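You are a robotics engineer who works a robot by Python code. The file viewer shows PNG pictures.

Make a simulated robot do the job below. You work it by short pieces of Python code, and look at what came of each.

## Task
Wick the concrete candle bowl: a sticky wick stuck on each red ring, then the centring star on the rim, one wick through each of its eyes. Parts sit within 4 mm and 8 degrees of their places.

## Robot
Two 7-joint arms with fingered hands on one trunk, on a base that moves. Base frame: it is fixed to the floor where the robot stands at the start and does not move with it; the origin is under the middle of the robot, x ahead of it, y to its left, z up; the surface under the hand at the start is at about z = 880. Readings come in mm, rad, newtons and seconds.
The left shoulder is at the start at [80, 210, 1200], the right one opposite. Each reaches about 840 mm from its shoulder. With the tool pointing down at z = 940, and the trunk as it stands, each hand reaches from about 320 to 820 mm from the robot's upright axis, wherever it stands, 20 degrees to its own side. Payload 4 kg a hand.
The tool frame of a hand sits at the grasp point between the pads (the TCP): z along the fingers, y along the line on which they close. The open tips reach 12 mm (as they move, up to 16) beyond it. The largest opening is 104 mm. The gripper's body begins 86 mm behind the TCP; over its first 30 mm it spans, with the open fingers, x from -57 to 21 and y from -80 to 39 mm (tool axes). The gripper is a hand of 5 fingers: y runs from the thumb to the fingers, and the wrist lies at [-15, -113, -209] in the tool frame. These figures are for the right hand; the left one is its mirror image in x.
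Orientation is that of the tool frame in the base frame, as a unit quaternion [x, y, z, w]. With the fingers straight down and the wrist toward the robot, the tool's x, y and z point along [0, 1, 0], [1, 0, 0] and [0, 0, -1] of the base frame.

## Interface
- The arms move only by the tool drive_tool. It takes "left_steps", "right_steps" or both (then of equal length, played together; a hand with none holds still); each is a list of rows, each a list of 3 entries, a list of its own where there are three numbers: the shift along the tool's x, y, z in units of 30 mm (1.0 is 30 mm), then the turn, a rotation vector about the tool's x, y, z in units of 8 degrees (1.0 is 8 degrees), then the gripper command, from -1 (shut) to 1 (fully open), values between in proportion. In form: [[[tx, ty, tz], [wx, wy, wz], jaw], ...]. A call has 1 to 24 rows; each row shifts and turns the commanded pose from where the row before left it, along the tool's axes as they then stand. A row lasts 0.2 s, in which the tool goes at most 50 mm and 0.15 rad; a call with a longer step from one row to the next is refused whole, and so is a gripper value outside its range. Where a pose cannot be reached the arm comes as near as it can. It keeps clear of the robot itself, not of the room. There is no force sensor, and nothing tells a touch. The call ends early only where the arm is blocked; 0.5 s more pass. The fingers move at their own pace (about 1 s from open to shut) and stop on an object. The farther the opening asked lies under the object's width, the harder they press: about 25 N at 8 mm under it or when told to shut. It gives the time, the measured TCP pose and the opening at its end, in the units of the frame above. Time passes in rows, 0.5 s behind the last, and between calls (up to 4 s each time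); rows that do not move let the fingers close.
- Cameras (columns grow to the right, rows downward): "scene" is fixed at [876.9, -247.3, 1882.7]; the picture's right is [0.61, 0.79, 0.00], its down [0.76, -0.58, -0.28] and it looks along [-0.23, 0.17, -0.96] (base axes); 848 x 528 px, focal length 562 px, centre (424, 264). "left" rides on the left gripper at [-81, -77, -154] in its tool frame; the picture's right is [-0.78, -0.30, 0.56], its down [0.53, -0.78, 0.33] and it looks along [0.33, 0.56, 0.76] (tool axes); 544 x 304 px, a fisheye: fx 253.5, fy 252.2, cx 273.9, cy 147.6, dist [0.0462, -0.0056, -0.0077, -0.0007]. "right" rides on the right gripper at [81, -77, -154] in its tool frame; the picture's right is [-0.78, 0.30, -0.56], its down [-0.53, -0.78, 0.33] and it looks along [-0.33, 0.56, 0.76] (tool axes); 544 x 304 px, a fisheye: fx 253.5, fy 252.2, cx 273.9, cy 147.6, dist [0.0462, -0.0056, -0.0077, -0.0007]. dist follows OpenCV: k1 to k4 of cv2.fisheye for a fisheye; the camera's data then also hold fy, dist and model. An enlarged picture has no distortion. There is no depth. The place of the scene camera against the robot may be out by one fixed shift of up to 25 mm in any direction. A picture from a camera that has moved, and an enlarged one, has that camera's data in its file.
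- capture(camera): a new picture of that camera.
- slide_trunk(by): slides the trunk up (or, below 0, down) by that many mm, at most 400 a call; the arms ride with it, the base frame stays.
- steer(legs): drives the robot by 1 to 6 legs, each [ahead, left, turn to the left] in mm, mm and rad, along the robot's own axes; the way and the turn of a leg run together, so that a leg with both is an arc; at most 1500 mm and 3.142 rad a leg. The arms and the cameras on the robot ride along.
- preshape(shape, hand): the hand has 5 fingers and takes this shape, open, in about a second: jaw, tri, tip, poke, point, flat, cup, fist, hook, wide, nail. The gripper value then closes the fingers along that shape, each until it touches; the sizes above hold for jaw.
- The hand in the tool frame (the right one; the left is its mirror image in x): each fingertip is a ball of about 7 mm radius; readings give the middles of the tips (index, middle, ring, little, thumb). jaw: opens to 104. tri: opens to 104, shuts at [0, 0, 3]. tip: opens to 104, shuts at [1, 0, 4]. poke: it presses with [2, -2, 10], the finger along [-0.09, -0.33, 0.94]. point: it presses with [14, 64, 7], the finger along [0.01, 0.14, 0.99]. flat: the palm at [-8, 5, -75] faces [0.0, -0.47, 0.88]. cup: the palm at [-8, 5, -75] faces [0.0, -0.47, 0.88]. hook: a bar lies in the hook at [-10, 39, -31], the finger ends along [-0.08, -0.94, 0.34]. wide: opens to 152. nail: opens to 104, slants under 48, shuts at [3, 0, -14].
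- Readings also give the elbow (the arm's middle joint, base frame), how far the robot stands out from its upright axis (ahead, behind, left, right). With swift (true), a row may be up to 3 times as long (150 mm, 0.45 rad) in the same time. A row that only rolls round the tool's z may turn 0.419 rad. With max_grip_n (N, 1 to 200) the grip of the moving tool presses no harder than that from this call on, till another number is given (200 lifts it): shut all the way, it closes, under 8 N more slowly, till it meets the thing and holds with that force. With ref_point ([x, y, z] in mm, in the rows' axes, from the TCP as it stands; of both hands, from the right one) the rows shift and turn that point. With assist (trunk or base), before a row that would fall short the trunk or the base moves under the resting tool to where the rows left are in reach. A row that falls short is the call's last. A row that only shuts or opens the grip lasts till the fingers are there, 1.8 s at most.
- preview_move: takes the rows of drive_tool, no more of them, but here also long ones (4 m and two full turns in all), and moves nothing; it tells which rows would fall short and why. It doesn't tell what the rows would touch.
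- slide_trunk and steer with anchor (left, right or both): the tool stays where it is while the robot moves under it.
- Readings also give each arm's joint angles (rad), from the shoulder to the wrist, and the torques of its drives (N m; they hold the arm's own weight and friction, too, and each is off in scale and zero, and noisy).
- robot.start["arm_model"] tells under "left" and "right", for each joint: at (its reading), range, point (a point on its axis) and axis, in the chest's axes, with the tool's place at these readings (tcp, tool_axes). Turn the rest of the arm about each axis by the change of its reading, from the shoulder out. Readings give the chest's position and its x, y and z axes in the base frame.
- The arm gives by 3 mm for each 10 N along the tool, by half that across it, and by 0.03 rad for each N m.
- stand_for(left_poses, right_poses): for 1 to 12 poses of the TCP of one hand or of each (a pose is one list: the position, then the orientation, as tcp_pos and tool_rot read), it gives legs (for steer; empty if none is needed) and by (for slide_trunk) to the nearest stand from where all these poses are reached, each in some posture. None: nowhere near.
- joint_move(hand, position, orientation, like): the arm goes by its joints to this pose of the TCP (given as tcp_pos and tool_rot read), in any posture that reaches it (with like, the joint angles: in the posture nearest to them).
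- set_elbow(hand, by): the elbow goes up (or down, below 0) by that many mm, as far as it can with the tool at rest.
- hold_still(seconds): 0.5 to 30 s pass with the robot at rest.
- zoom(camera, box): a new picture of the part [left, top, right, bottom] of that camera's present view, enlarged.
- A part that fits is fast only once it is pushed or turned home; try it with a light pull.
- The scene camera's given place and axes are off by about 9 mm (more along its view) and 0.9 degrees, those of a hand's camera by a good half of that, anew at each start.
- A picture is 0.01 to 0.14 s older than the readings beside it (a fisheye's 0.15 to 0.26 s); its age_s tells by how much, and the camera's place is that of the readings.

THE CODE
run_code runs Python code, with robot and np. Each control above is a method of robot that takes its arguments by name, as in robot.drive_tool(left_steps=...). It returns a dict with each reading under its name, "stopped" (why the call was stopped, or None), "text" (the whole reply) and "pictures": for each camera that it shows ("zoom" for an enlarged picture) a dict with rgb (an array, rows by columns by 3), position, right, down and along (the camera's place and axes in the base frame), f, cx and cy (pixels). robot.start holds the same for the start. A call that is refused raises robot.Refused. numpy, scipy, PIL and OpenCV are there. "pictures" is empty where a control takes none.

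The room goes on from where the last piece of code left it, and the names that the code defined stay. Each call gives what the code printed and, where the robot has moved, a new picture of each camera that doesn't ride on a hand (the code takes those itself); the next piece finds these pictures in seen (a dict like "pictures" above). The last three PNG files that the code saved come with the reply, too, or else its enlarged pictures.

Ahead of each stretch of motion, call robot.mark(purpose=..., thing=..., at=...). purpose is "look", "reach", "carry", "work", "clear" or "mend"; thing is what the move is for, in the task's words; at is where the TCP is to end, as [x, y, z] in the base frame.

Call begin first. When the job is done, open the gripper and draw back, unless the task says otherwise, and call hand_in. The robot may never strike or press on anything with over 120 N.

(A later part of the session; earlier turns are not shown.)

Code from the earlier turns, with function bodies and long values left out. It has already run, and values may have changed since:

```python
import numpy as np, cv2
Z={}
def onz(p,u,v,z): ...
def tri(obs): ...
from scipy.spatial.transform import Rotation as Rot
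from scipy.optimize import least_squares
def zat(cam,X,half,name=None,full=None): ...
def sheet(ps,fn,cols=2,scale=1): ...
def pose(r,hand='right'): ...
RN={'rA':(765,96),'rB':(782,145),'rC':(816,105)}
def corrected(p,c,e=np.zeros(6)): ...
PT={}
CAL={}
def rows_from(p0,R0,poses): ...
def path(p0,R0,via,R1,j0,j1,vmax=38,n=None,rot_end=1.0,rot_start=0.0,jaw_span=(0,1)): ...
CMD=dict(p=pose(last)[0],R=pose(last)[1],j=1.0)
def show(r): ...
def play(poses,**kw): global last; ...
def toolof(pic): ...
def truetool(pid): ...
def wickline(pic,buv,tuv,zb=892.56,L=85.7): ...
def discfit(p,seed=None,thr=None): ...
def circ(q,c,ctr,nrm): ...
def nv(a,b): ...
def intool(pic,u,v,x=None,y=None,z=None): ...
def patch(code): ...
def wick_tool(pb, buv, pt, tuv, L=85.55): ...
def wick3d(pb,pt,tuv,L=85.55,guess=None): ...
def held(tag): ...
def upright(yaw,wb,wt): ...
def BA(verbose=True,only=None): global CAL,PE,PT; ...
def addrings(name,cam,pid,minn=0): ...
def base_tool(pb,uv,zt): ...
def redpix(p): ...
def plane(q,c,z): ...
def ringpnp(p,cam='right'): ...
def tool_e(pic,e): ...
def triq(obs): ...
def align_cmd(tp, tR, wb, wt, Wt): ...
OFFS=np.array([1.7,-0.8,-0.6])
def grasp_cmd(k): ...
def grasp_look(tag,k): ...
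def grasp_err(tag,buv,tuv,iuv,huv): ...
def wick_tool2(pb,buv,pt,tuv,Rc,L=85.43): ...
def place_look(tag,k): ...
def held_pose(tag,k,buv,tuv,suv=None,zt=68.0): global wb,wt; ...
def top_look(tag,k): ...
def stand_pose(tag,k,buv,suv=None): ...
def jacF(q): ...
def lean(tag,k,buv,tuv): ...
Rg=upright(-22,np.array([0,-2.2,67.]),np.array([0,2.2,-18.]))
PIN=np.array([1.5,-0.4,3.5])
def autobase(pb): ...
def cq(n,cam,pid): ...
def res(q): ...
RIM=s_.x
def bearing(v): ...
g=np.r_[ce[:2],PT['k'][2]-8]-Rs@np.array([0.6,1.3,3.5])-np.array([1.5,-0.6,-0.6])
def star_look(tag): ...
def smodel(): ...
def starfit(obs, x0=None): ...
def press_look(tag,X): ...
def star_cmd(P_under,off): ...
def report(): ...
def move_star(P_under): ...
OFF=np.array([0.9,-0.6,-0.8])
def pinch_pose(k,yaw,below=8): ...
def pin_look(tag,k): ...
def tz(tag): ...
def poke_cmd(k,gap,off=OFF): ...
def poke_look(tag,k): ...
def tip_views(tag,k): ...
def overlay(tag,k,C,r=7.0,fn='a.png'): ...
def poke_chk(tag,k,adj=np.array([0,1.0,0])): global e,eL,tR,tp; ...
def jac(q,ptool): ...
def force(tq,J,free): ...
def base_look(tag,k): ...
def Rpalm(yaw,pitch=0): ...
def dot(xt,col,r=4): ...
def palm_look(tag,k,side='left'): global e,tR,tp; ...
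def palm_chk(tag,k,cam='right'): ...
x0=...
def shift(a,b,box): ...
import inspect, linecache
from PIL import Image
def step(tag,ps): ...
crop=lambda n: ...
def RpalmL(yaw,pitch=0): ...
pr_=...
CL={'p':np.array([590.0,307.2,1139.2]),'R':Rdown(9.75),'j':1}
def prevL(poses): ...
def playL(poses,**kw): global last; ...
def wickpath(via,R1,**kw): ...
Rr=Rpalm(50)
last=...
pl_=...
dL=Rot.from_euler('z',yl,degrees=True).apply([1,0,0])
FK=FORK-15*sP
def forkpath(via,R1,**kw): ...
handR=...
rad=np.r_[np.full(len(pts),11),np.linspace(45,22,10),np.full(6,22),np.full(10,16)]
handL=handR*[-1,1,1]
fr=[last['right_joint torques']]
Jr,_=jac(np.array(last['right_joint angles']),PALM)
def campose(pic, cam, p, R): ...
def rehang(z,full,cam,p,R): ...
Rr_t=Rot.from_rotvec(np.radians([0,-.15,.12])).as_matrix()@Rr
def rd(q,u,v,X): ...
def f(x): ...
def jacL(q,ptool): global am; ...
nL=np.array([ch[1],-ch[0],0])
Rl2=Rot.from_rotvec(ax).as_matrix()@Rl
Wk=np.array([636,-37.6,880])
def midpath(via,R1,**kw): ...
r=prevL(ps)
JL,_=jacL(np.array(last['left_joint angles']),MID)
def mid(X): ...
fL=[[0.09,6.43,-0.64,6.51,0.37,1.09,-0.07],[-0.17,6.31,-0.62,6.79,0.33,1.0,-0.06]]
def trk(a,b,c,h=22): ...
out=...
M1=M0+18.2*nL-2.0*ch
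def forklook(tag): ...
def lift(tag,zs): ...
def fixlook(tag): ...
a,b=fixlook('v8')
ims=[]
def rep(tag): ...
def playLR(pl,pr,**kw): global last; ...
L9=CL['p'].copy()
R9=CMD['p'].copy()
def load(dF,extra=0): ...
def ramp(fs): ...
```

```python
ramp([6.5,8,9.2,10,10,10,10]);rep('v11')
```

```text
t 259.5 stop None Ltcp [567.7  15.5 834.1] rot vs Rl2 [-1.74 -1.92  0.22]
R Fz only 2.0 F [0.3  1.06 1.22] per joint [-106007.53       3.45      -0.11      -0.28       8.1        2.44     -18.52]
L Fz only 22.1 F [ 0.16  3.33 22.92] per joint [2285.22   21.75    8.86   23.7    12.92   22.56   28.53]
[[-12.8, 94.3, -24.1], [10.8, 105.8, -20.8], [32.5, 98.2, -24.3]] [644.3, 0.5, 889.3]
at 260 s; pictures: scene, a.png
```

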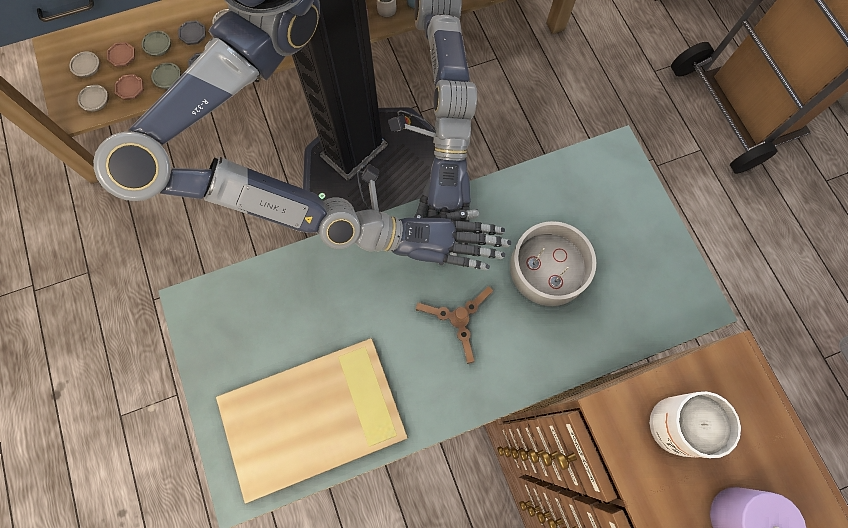

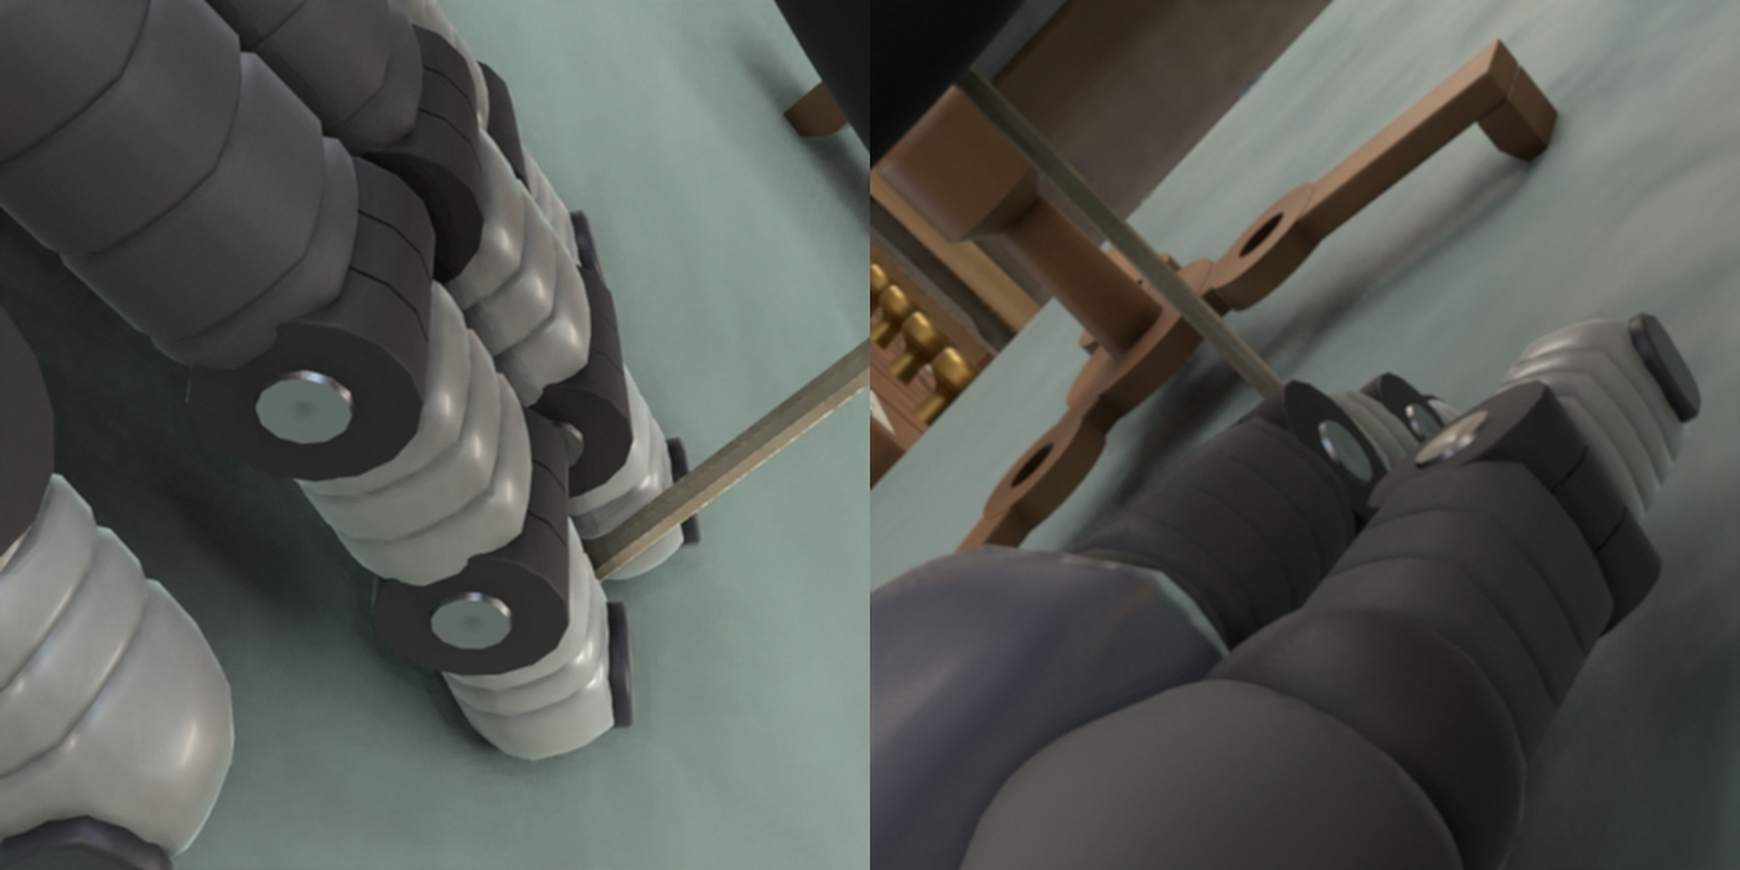

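```python
ps=[load(f)[0] for f in (8.5,6,3,0)]+[mid(M1+[0,0,z]) for z in (-6.5,-2,2,5,7.5,8.5,8.5,8.5,8.5)]
robot.mark(purpose='mend',thing='wick',at=[float(x) for x in ps[-1][0]])
playL(ps);rep('v12')
```

```text
t 262.6 stop None Ltcp [565.2  18.9 845.2] cmd [566.52  17.86 843.57] rot err [-0.01  0.14 -0.01] q [-1.426, 0.269, 0.681, 1.679, -0.002, -0.991, -0.169] tq [0.12, 6.2, -0.92, 6.17, 0.29, 0.66, -0.11] elbow [210.8, 281.2, 908.7]
R Fz only 1.5 F [-0.    1.31  0.37] per joint [-83922.63     -3.58     -0.11     -0.56     -0.        1.92      7.41]
L Fz only 1.4 F [ 0.81 -0.52  0.98] per joint [-394.52    0.8    -1.9     0.96    0.91    1.52    3.14]
[[-10.5, 92.0, -19.2], [10.8, 105.8, -20.8], [32.8, 97.3, -23.8]] [645.9, -0.7, 889.5]
at 263 s; pictures: scene, a.png
```

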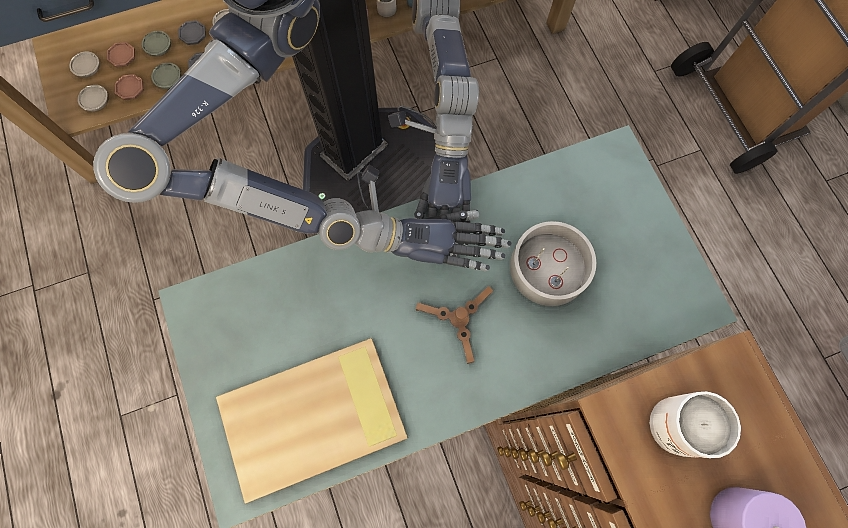

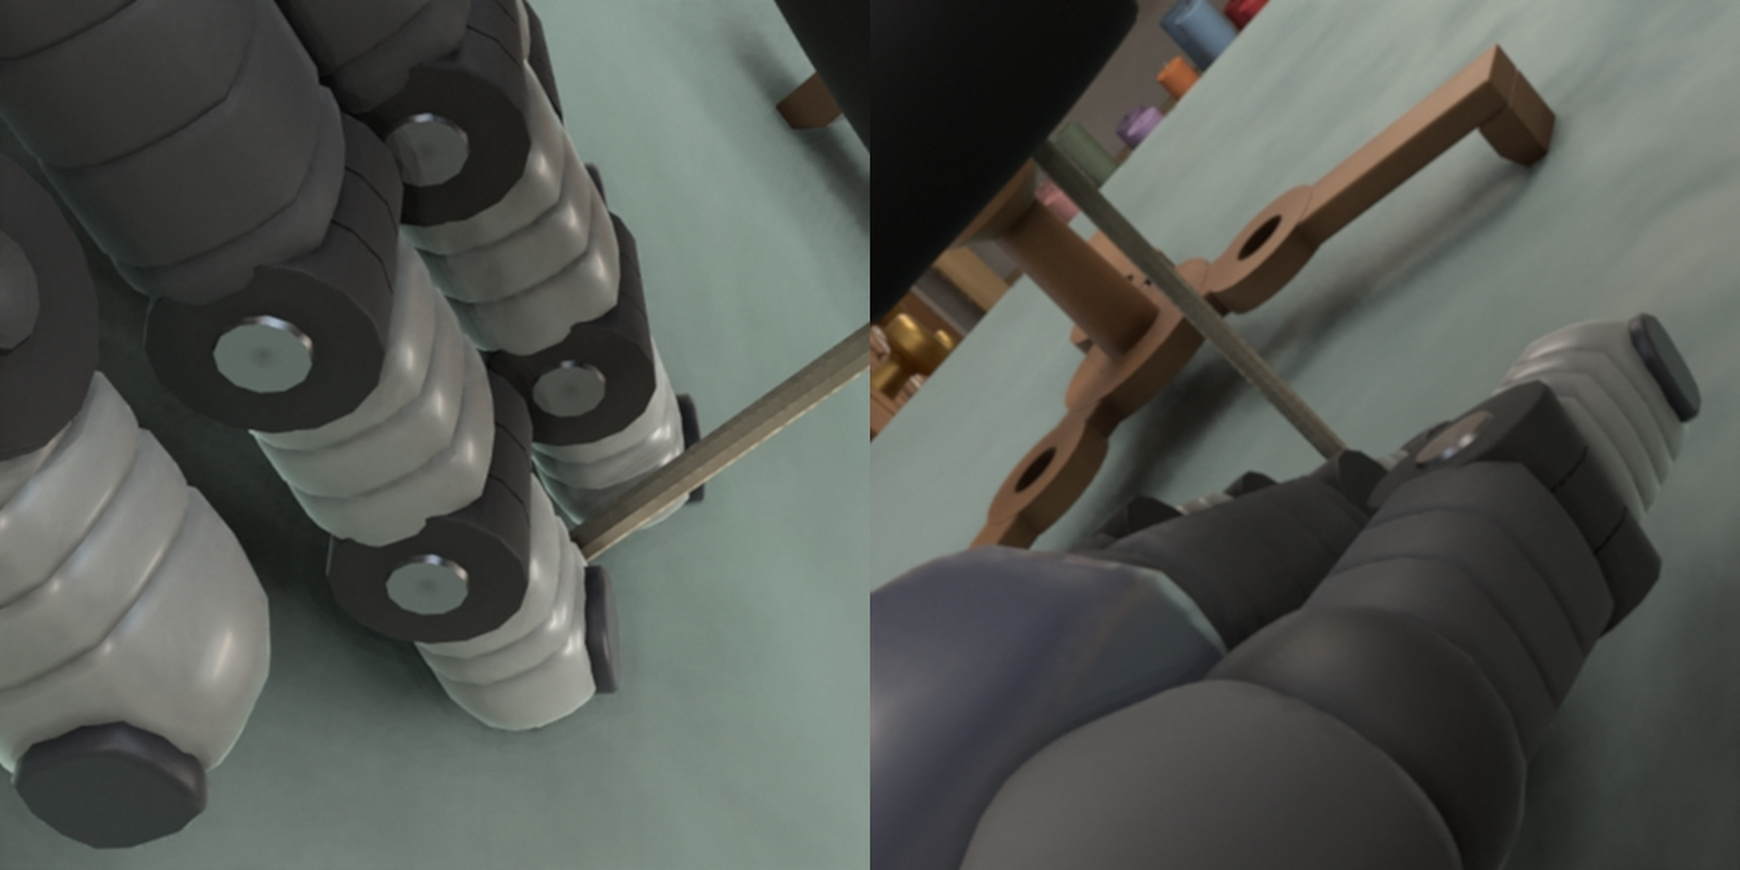

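```python
ps=[mid(M1+[0,0,z]) for z in (11,13.5,15,15)]+[mid(M1+[0,0,15]-a*nL-b*dL) for a,b in ((2,0),(6,0),(12,0),(18,3),(22,12),(24,24),(24,33),(24,36),(24,36),(24,36),(24,36))]
robot.mark(purpose='mend',thing='wick',at=[float(x) for x in ps[-1][0]])
playL(ps);rep('v13')
```

```text
t 265.8 stop None Ltcp [530.1  64.1 850.8] cmd [532.09  64.   850.07] rot err [ 0.15  0.34 -0.02] q [-1.449, 0.061, 0.668, 1.881, 0.073, -1.031, -0.096] tq [0.06, 5.19, -0.1, 6.59, 0.25, 0.97, -0.12] elbow [190.4, 337.3, 898.6]
R Fz only 1.0 F [0.87 1.   0.51] per joint [-55948.42     -1.97      0.77     -0.56      2.21      1.13      0.  ]
L Fz only 0.4 F [ 0.61 -1.18 -0.13] per joint [-260.53    2.92   10.71    0.15    1.55    0.27    4.08]
[[-11.3, 92.4, -20.9], [11.3, 105.4, -18.9], [32.8, 97.3, -23.8]] [645.9, -0.7, 889.3]
at 266 s; pictures: scene, a.png
```

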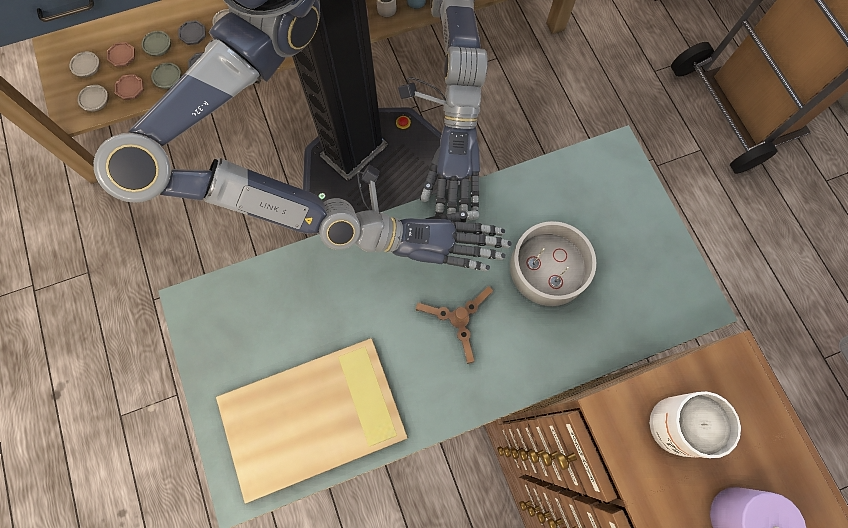

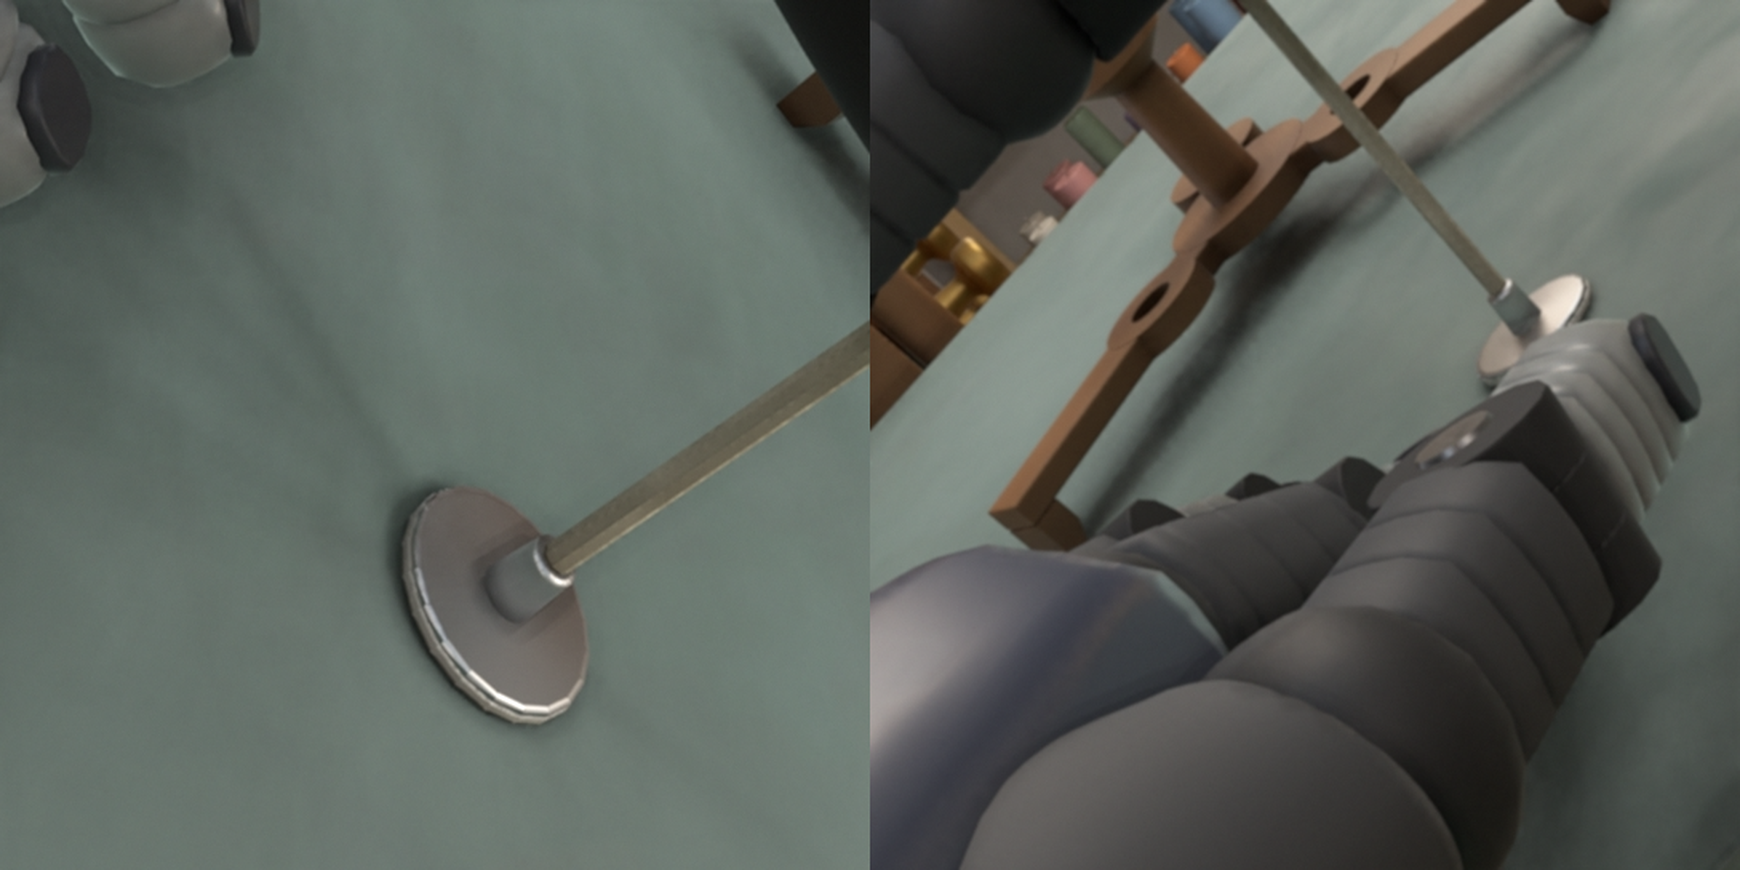

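```python
p0=CMD['p'].copy()
robot.mark(purpose='mend',thing='wick',at=[float(x) for x in p0+[0,0,35]])
play([(p0+[0,0,z],Rr,1) for z in (0.7,1.6,3,6,12,21,30,35,35,35,35)]);force(last['right_joint torques'],Jr,np.mean(fr,0))
F=robot.capture(camera='right')['pictures']['right'];Z['v14F']=F;a=zat('right',Wk+[0,0,40],62,'v14R',F)
G=robot.capture(camera='left')['pictures']['left'];Z['v14G']=G;b=zat('left',Wk+[0,0,45],55,'v14L',G)
sheet([a,b],'a.png',2,1.6)
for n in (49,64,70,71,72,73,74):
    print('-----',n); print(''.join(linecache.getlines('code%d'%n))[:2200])
```

```text
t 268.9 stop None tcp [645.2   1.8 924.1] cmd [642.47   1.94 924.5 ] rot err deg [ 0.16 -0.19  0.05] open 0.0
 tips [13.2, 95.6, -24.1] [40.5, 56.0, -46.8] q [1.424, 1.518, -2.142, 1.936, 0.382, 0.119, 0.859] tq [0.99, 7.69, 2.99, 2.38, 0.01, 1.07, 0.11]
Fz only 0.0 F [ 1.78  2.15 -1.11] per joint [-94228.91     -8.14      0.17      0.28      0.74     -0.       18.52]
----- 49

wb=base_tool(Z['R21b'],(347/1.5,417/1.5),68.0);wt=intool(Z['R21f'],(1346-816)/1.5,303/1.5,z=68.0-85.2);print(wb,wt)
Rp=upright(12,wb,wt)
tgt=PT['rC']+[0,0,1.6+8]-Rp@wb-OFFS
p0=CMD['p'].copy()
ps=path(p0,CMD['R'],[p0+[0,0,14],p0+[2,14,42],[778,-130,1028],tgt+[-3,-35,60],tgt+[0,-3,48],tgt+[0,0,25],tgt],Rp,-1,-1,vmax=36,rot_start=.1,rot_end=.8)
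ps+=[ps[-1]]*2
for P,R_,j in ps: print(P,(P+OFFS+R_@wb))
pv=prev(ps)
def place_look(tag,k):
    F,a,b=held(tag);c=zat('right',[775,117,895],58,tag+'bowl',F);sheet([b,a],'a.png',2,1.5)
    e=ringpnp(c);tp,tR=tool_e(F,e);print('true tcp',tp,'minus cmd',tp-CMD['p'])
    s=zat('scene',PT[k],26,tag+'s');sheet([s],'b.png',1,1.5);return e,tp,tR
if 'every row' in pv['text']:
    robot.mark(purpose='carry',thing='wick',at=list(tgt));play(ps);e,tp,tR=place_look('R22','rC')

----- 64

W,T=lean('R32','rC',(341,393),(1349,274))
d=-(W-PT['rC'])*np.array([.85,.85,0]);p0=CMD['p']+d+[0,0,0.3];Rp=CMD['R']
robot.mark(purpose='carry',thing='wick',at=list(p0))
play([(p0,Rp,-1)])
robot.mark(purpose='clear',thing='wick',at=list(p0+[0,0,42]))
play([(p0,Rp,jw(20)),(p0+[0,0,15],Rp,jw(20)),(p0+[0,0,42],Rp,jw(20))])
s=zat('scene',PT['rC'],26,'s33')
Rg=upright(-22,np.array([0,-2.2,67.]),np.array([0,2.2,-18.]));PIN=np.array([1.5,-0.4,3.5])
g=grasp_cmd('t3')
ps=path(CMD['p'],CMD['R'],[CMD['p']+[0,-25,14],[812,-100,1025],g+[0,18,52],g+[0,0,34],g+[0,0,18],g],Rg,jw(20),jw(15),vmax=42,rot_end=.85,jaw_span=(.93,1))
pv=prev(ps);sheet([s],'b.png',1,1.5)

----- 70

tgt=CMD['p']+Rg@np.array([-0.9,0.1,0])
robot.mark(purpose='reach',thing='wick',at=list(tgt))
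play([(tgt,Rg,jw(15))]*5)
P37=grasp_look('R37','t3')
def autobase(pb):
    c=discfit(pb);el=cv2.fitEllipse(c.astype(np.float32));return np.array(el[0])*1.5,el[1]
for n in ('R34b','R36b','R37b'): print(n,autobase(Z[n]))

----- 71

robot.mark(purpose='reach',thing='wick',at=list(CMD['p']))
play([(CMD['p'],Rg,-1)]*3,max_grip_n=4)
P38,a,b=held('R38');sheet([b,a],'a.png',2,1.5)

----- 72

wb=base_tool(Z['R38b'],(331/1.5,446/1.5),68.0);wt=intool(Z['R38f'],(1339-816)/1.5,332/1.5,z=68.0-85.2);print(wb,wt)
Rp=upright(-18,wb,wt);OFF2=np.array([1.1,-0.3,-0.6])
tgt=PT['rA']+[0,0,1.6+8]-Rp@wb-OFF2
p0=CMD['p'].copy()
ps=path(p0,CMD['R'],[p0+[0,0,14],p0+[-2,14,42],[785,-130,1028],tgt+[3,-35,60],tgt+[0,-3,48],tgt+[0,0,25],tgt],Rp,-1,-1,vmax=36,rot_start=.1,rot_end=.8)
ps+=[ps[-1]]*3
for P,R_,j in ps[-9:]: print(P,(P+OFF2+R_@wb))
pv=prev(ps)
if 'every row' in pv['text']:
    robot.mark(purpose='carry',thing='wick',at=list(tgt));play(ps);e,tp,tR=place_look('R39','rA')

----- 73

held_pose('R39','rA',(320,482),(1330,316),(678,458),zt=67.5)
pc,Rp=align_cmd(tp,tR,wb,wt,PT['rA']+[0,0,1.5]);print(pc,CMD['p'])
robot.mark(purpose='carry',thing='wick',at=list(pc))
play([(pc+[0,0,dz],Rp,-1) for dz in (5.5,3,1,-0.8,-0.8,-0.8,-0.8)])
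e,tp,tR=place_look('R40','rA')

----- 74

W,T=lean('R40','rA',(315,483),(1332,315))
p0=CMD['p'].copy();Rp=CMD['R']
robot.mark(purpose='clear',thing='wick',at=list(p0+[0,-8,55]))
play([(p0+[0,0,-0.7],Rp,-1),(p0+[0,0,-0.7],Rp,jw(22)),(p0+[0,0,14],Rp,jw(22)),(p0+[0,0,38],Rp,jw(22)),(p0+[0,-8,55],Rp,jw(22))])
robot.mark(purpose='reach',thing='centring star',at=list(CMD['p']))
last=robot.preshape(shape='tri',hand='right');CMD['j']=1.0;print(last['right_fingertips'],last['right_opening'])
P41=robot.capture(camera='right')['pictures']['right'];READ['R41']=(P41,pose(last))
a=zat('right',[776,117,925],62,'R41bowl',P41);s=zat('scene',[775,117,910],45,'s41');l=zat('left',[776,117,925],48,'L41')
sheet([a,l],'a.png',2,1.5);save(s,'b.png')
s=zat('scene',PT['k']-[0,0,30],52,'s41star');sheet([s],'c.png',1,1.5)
at 269 s; pictures: scene, a.png
```

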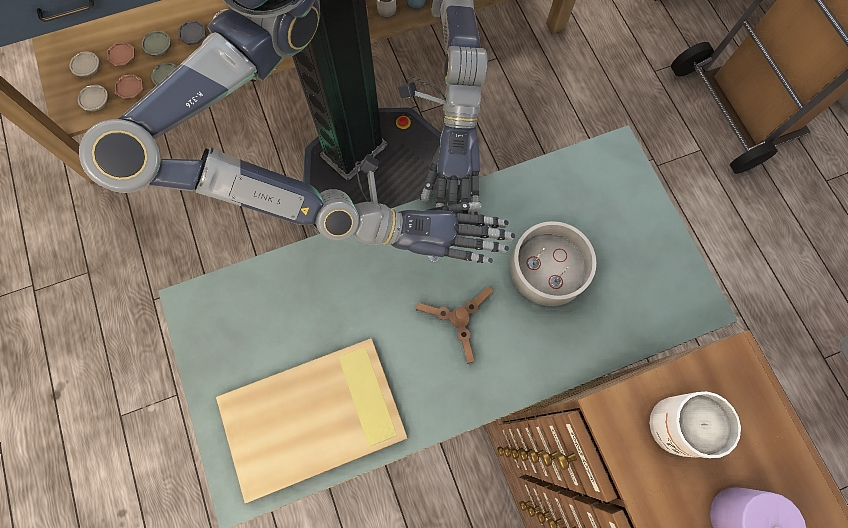

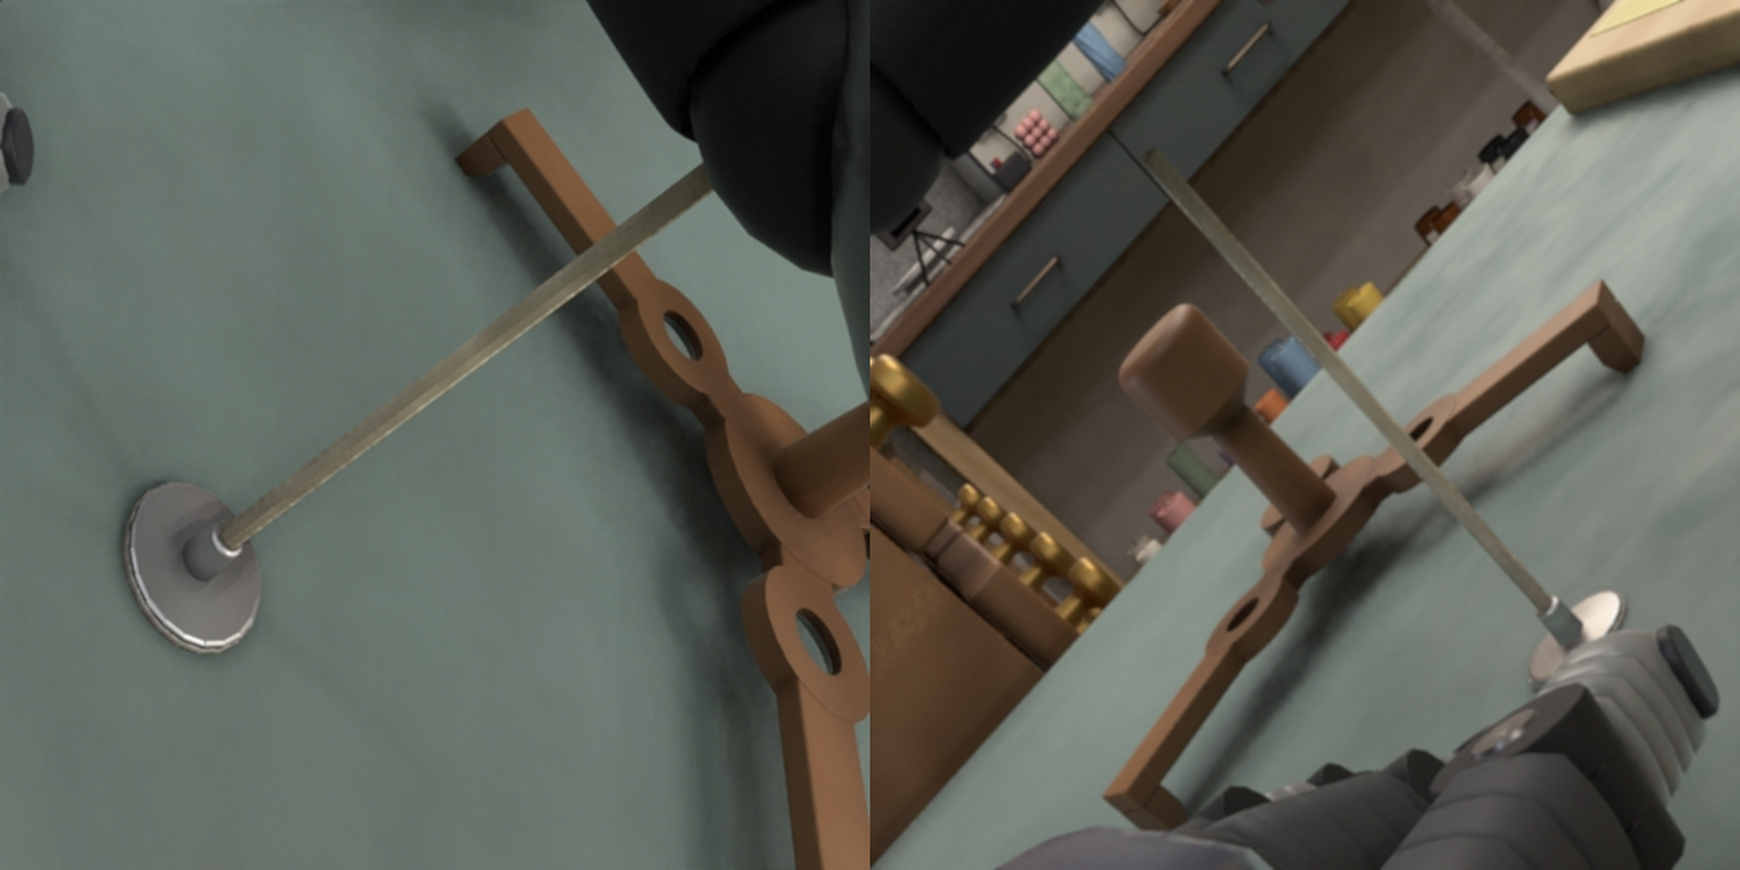

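```python
print(RN,PIN,OFF,OFFS)
ims=[cv2.resize(Z[n]['rgb'][195:265,270:350],None,fx=8,fy=8,interpolation=cv2.INTER_CUBIC) for n in ('v1F','v2F')]
sheet(ims,'a.png',2,1)
s=zat('scene',[776,117,905],42,'v14bowl');sheet([s],'b.png',1,1.5)
s=zat('scene',Wk,12,'v14S');sheet([s],'c.png',1,1)
```

```text
{'rA': (765, 96), 'rB': (782, 145), 'rC': (816, 105)} [ 1.5 -0.4  3.5] [ 0.9 -0.6 -0.8] [ 1.7 -0.8 -0.6]
at 269 s; pictures: a.png, b.png, c.png
```

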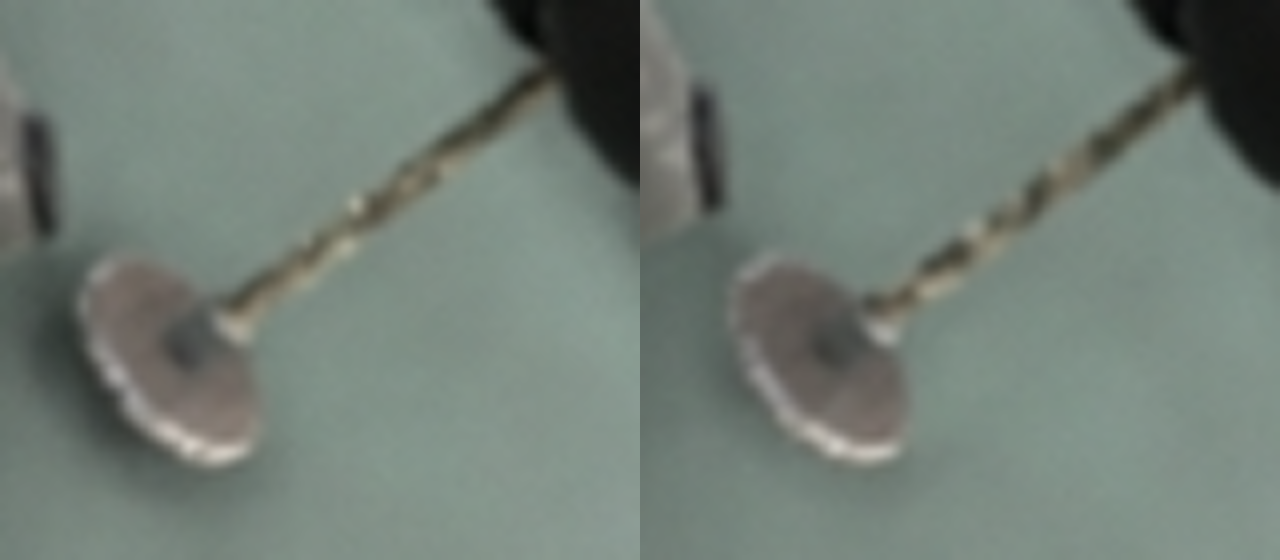

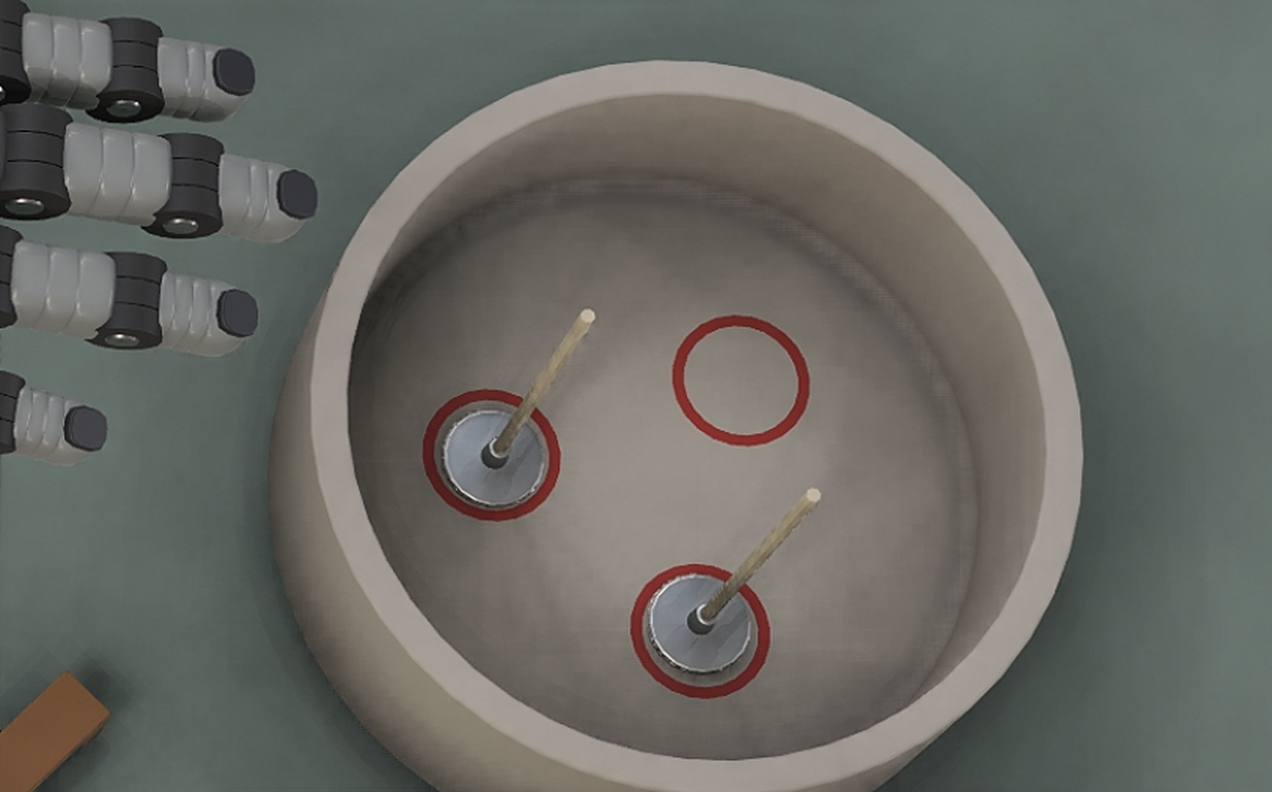

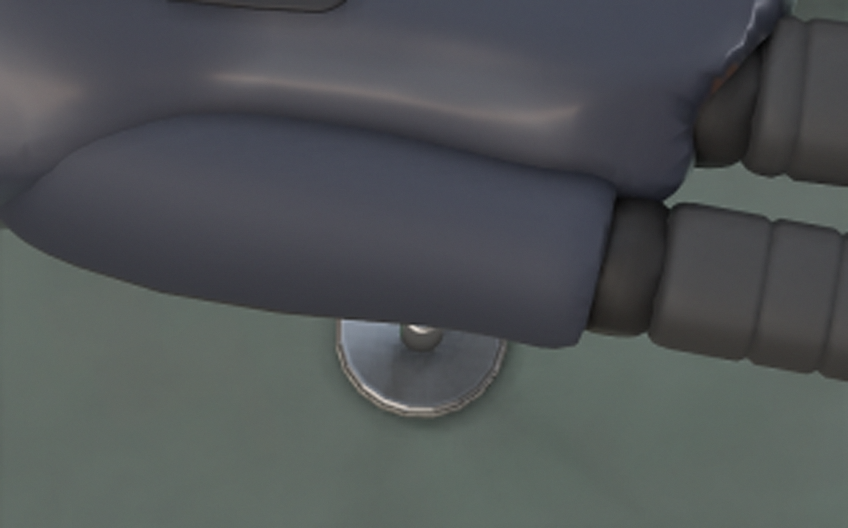

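```python
def ringsS(p):
    q=corrected(p,CAL['scene'],PE['s']);X=plane(q,redpix(p),891.9)[:,:2];out={}
    for k in ('rA','rB','rC'):
        Y=X[np.abs(np.linalg.norm(X-PT[k][:2],axis=1)-12.3)<3.5]
        s=least_squares(lambda c:np.linalg.norm(Y-c,axis=1)-12.28,PT[k][:2]);out[k]=s.x
    return out
r0=ringsS(Z['t3sc']);r1=ringsS(Z['v14bowl'])
for k in r0: print(k,'old',r0[k]-PT[k][:2],'new',r1[k]-PT[k][:2],'shift',r1[k]-r0[k])
qs=corrected(Z['v14S'],CAL['scene'],PE['s'])
e_=np.array([(338,335),(347,375),(375,403),(420,413),(465,402),(495,375),(507,342)]);X=plane(qs,e_,881.3)[:,:2]
cS=least_squares(lambda x:np.linalg.norm(X-x[:2],axis=1)-x[2],[635,-38,10]).x;print('scene',cS)
qr=rehang(Z['v14R'],Z['v14F'],'right',CMD['p']+OFF,Rr_t)
print('right collar top',onz(qr,229/1.6,538/1.6,889),tri([(qr,229/1.6,538/1.6),(qs,423,325)]))
qb=corrected(Z['v14bowl'],CAL['scene'],PE['s'])
print('tops',onz(qb,587/1.5,316/1.5,978.8)-PT['wA'],onz(qb,813/1.5,495/1.5,978.8)-PT['wC'])
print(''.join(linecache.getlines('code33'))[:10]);
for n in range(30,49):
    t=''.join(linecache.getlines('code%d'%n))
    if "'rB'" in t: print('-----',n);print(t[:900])
```

```text
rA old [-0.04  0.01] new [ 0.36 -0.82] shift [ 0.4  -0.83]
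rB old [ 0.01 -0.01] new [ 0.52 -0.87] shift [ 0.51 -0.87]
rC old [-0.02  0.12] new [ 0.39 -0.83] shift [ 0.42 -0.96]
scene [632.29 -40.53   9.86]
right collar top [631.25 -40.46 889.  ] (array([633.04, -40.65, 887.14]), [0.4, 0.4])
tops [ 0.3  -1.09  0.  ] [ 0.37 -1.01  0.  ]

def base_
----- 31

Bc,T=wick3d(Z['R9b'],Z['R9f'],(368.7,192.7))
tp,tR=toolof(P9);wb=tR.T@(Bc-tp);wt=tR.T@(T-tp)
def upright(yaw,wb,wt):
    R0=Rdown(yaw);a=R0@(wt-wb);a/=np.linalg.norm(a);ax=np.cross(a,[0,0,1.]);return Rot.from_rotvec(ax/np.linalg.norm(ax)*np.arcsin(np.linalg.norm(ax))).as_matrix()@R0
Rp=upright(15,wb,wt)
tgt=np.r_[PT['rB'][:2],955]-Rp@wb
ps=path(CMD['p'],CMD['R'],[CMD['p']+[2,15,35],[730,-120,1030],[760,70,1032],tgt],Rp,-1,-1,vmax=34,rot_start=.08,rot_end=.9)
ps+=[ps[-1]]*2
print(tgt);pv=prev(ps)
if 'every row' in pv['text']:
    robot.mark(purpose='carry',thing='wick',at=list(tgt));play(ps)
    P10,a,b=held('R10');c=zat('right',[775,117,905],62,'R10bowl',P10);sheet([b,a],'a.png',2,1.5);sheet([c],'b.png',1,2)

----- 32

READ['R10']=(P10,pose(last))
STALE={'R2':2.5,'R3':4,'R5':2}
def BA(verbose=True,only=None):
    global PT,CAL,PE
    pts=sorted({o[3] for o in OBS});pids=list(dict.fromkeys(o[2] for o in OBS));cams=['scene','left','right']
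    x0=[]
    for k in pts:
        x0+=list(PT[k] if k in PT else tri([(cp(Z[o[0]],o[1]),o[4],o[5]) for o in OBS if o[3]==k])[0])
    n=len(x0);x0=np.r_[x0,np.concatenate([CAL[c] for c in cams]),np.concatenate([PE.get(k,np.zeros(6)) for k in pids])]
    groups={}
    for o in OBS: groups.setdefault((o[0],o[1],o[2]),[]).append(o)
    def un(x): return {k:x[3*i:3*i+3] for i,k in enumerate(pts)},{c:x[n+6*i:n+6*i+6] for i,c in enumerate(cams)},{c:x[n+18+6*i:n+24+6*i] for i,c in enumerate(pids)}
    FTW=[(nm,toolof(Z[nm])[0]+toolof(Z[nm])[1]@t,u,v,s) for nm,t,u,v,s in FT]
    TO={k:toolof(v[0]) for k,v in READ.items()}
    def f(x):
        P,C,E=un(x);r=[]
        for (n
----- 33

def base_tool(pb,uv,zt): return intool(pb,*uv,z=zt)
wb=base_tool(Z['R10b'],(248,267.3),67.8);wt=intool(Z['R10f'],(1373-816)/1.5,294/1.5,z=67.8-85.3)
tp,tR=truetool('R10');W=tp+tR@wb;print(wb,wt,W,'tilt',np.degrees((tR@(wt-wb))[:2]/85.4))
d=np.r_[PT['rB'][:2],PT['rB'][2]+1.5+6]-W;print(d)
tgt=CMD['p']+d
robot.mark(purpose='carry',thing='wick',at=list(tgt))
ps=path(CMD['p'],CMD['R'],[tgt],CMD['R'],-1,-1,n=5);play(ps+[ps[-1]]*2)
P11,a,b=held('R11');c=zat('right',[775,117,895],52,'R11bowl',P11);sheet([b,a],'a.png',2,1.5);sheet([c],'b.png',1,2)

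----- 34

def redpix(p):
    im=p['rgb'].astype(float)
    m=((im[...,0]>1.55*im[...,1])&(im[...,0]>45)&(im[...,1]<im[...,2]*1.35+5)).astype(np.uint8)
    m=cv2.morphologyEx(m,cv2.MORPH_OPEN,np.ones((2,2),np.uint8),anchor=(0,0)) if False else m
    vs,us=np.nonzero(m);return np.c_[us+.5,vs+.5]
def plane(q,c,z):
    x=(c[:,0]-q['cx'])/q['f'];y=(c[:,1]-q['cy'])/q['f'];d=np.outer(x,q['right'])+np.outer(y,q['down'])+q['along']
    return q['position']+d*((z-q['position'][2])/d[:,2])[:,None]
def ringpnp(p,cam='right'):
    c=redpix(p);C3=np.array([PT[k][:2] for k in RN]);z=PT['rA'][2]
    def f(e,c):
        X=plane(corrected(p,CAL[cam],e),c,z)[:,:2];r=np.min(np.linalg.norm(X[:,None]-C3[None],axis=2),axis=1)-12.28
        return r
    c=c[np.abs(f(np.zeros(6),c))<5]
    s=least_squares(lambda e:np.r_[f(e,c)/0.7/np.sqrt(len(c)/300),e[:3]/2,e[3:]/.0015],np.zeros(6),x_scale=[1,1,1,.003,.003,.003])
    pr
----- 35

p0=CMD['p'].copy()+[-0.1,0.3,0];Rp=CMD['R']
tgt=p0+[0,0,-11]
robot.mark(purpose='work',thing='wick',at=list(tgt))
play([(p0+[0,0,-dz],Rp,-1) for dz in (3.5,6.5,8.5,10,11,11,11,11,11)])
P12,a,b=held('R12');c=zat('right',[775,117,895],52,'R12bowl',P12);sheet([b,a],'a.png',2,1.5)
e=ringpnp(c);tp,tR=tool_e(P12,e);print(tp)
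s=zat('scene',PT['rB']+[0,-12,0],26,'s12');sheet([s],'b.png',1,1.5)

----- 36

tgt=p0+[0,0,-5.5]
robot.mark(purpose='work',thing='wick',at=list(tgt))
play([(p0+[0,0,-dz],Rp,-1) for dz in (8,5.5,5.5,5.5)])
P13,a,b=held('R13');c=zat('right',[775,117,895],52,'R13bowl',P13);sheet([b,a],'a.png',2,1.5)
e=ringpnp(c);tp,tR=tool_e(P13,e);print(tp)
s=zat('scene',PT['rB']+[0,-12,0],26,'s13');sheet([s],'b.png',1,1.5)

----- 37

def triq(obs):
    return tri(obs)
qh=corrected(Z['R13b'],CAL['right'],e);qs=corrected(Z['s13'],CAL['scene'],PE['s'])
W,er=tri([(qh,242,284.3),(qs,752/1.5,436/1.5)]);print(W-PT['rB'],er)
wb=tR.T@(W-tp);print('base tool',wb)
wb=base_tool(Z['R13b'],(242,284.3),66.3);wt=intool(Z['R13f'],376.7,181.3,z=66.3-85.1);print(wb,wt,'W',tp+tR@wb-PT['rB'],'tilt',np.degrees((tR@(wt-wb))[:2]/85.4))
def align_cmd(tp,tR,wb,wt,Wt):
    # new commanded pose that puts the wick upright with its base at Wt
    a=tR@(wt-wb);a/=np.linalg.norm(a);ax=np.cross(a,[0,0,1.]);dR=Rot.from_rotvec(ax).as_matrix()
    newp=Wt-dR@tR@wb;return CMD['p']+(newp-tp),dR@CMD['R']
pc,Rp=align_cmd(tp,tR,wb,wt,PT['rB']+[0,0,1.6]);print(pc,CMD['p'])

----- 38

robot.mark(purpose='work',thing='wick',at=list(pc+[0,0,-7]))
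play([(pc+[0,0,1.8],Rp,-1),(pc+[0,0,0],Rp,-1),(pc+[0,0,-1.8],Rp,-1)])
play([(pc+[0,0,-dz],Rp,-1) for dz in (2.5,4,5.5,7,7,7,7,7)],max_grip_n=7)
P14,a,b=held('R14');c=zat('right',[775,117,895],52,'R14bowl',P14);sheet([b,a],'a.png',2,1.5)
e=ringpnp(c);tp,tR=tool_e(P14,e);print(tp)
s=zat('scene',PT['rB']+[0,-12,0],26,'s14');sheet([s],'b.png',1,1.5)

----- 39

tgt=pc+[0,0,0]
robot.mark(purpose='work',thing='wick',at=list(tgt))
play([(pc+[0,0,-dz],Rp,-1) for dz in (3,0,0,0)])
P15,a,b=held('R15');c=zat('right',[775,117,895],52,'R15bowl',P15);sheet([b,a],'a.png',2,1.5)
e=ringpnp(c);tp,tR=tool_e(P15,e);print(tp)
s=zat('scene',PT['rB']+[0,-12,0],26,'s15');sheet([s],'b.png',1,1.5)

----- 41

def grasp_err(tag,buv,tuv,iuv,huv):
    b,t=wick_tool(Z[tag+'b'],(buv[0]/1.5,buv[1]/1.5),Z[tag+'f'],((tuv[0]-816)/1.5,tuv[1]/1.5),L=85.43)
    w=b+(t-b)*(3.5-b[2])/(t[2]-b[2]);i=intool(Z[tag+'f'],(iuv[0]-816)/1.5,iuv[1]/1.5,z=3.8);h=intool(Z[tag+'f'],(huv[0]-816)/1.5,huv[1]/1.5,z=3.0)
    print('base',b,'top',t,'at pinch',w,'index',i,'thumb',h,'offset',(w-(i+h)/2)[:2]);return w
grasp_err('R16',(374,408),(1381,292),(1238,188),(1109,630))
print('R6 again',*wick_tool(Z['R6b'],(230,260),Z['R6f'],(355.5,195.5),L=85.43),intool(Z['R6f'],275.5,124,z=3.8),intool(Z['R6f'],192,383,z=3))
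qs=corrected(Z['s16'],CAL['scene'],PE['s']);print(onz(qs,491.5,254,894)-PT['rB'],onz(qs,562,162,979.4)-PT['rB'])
at 269 s; pictures: none, as the robot has not moved
```

```python
sh=np.array([0.44,-0.88,0])
for k in ('rA','rB','rC','wA','wC'): PT[k]=PT[k]+sh
RIM=np.array(RIM)+sh
PT['t4']=np.array([632.3,-40.5,967.2])
Rg=upright(15,np.array([0,-2.2,67.]),np.array([0,2.2,-18.]))
g=np.r_[PT['t4'][:2],PT['t4'][2]-20]-Rg@PIN-OFF
n=14
pr_=path(CMD['p'],CMD['R'],[CMD['p']+[-2,-8,40],g+[0,0,52]],Rg,1,1,n=n,rot_start=.1)
x0=CL['p']+CL['R']@FK
RLr=Rpalm(5,15)
pl_=forkpath([x0+[-35,55,15],[560,200,965],[600,310,1010]],RLr,n=n,rot_start=.15)
out=[]
for (P,R,_),(Q,S_,_) in zip(pr_,pl_):
    XR=P+handR@R.T;XL_=Q+handL@S_.T
    D=(np.linalg.norm(XR[:,None]-XL_[None],axis=2)-rad[:,None]-rad[None]).min()
    def cw(X,t): return (np.hypot(np.linalg.norm(X[:,:2]-t[:2],axis=1),np.clip(X[:,2]-t[2],0,None))-rad).min()
    out.append((round(D),round(cw(XR,PT['t4'])),round(cw(XR,PT['wA'])),round(cw(XL_,PT['t4'])),round(cw(XL_,RIM)-72)))
print(out)
r=robot.preview_move(left_steps=rows_from(CL['p'],CL['R'],pl_),right_steps=rows_from(CMD['p'],CMD['R'],pr_));print(r['text'])
if 'every row' in r['text'] and min(min(o_) for o_ in out)>5:
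    robot.mark(purpose='reach',thing='wick',at=[float(x) for x in g])
    playLR(pl_,pr_)
    last=robot.preshape(shape='tip',hand='right');CMD['j']=1;print(last['right_fingertips'],last['right_opening']);show(last)
    F=robot.capture(camera='right')['pictures']['right'];Image.fromarray(F['rgb']).resize((1088,608)).save('r.png')
    G=robot.capture(camera='left')['pictures']['left'];Image.fromarray(G['rgb']).resize((1088,608)).save('l.png')
```

```text
Traceback (most recent call last):
  File "code184", line 3, in <module>
    RIM=np.array(RIM)+sh
        ~~~~~~~~~~~~~^~~
ValueError: operands could not be broadcast together with shapes (4,) (3,)
at 269 s; pictures: none, as the robot has not moved
```

```python
print(RIM,PT['rB'])
RIM=np.array(RIM)+np.r_[sh,0]
PT['t4']=np.array([632.3,-40.5,967.2])
Rg=upright(15,np.array([0,-2.2,67.]),np.array([0,2.2,-18.]))
g=np.r_[PT['t4'][:2],PT['t4'][2]-20]-Rg@PIN-OFF
n=14
pr_=path(CMD['p'],CMD['R'],[CMD['p']+[-2,-8,40],g+[0,0,52]],Rg,1,1,n=n,rot_start=.1)
x0=CL['p']+CL['R']@FK
RLr=Rpalm(5,15)
pl_=forkpath([x0+[-35,55,15],[560,200,965],[600,310,1010]],RLr,n=n,rot_start=.15)
out=[]
def cw(X,t): return (np.hypot(np.linalg.norm(X[:,:2]-t[:2],axis=1),np.clip(X[:,2]-t[2],0,None))-rad).min()
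for (P,R,_),(Q,S_,_) in zip(pr_,pl_):
    XR=P+handR@R.T;XL_=Q+handL@S_.T
    D=(np.linalg.norm(XR[:,None]-XL_[None],axis=2)-rad[:,None]-rad[None]).min()
    out.append((round(D),round(cw(XR,PT['t4'])),round(cw(XR,PT['wA'])),round(cw(XL_,PT['t4'])),round(cw(XL_,RIM)-72)))
print(out)
r=robot.preview_move(left_steps=rows_from(CL['p'],CL['R'],pl_),right_steps=rows_from(CMD['p'],CMD['R'],pr_));print(r['text'])
if 'every row' in r['text'] and min(min(o_) for o_ in out)>5:
    robot.mark(purpose='reach',thing='wick',at=[float(x) for x in g])
    playLR(pl_,pr_)
    last=robot.preshape(shape='tip',hand='right');CMD['j']=1;print(last['right_fingertips'],last['right_opening']);show(last)
    F=robot.capture(camera='right')['pictures']['right'];Image.fromarray(F['rgb']).resize((1088,608)).save('r.png')
    G=robot.capture(camera='left')['pictures']['left'];Image.fromarray(G['rgb']).resize((1088,608)).save('l.png')
```

```text
[776.07 116.83 935.96  71.56] [771.25 145.12 891.89]
[(67, 20, 53, 48, 86), (73, 24, 54, 61, 92), (82, 31, 55, 82, 102), (93, 40, 56, 110, 109), (103, 49, 58, 134, 112), (117, 57, 62, 157, 119), (133, 66, 68, 181, 123), (151, 73, 75, 205, 131), (172, 79, 81, 229, 139), (184, 85, 87, 248, 147), (179, 90, 95, 263, 151), (175, 92, 102, 275, 154), (172, 92, 106, 283, 157), (172, 93, 108, 286, 158)]
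every row is in reach
left fingertips at the last pose, as now bent (base frame): [[607.0, 279.0, 1004.0], [618.0, 302.0, 1005.0], [606.0, 323.0, 1008.0], [580.0, 343.0, 1014.0], [569.0, 247.0, 1021.0]]
right fingertips at the last pose, as now bent (base frame): [[722.0, -6.0, 1032.0], [738.0, -25.0, 1028.0], [735.0, -49.0, 1032.0], [719.0, -76.0, 1043.0], [675.0, 11.0, 1052.0]]
t 272.6 stop None Ltcp [518.5 283.3 962.8] rot vs Rl2 [ 2.12  1.58 44.98]
[[1.4, 59.2, 2.5], [-9.0, -2.9, -45.0], [-25.7, -7.1, -53.4], [-37.6, -8.3, -56.3], [8.1, -52.9, 4.3]] 93.0
t 273.5 stop None tcp [ 633.7  -42.  1002.3] cmd [ 632.    -41.29 1003.52] rot err deg [-0.12 -0.24  0.2 ] open 93.0
 tips [1.4, 59.2, 2.5] [8.1, -52.9, 4.3] q [1.333, 1.785, -1.66, 2.171, 1.126, -0.901, 0.972] tq [0.6, 6.83, 3.04, 0.04, -0.48, 0.62, 0.06]
at 275 s; pictures: scene, r.png, l.png
```

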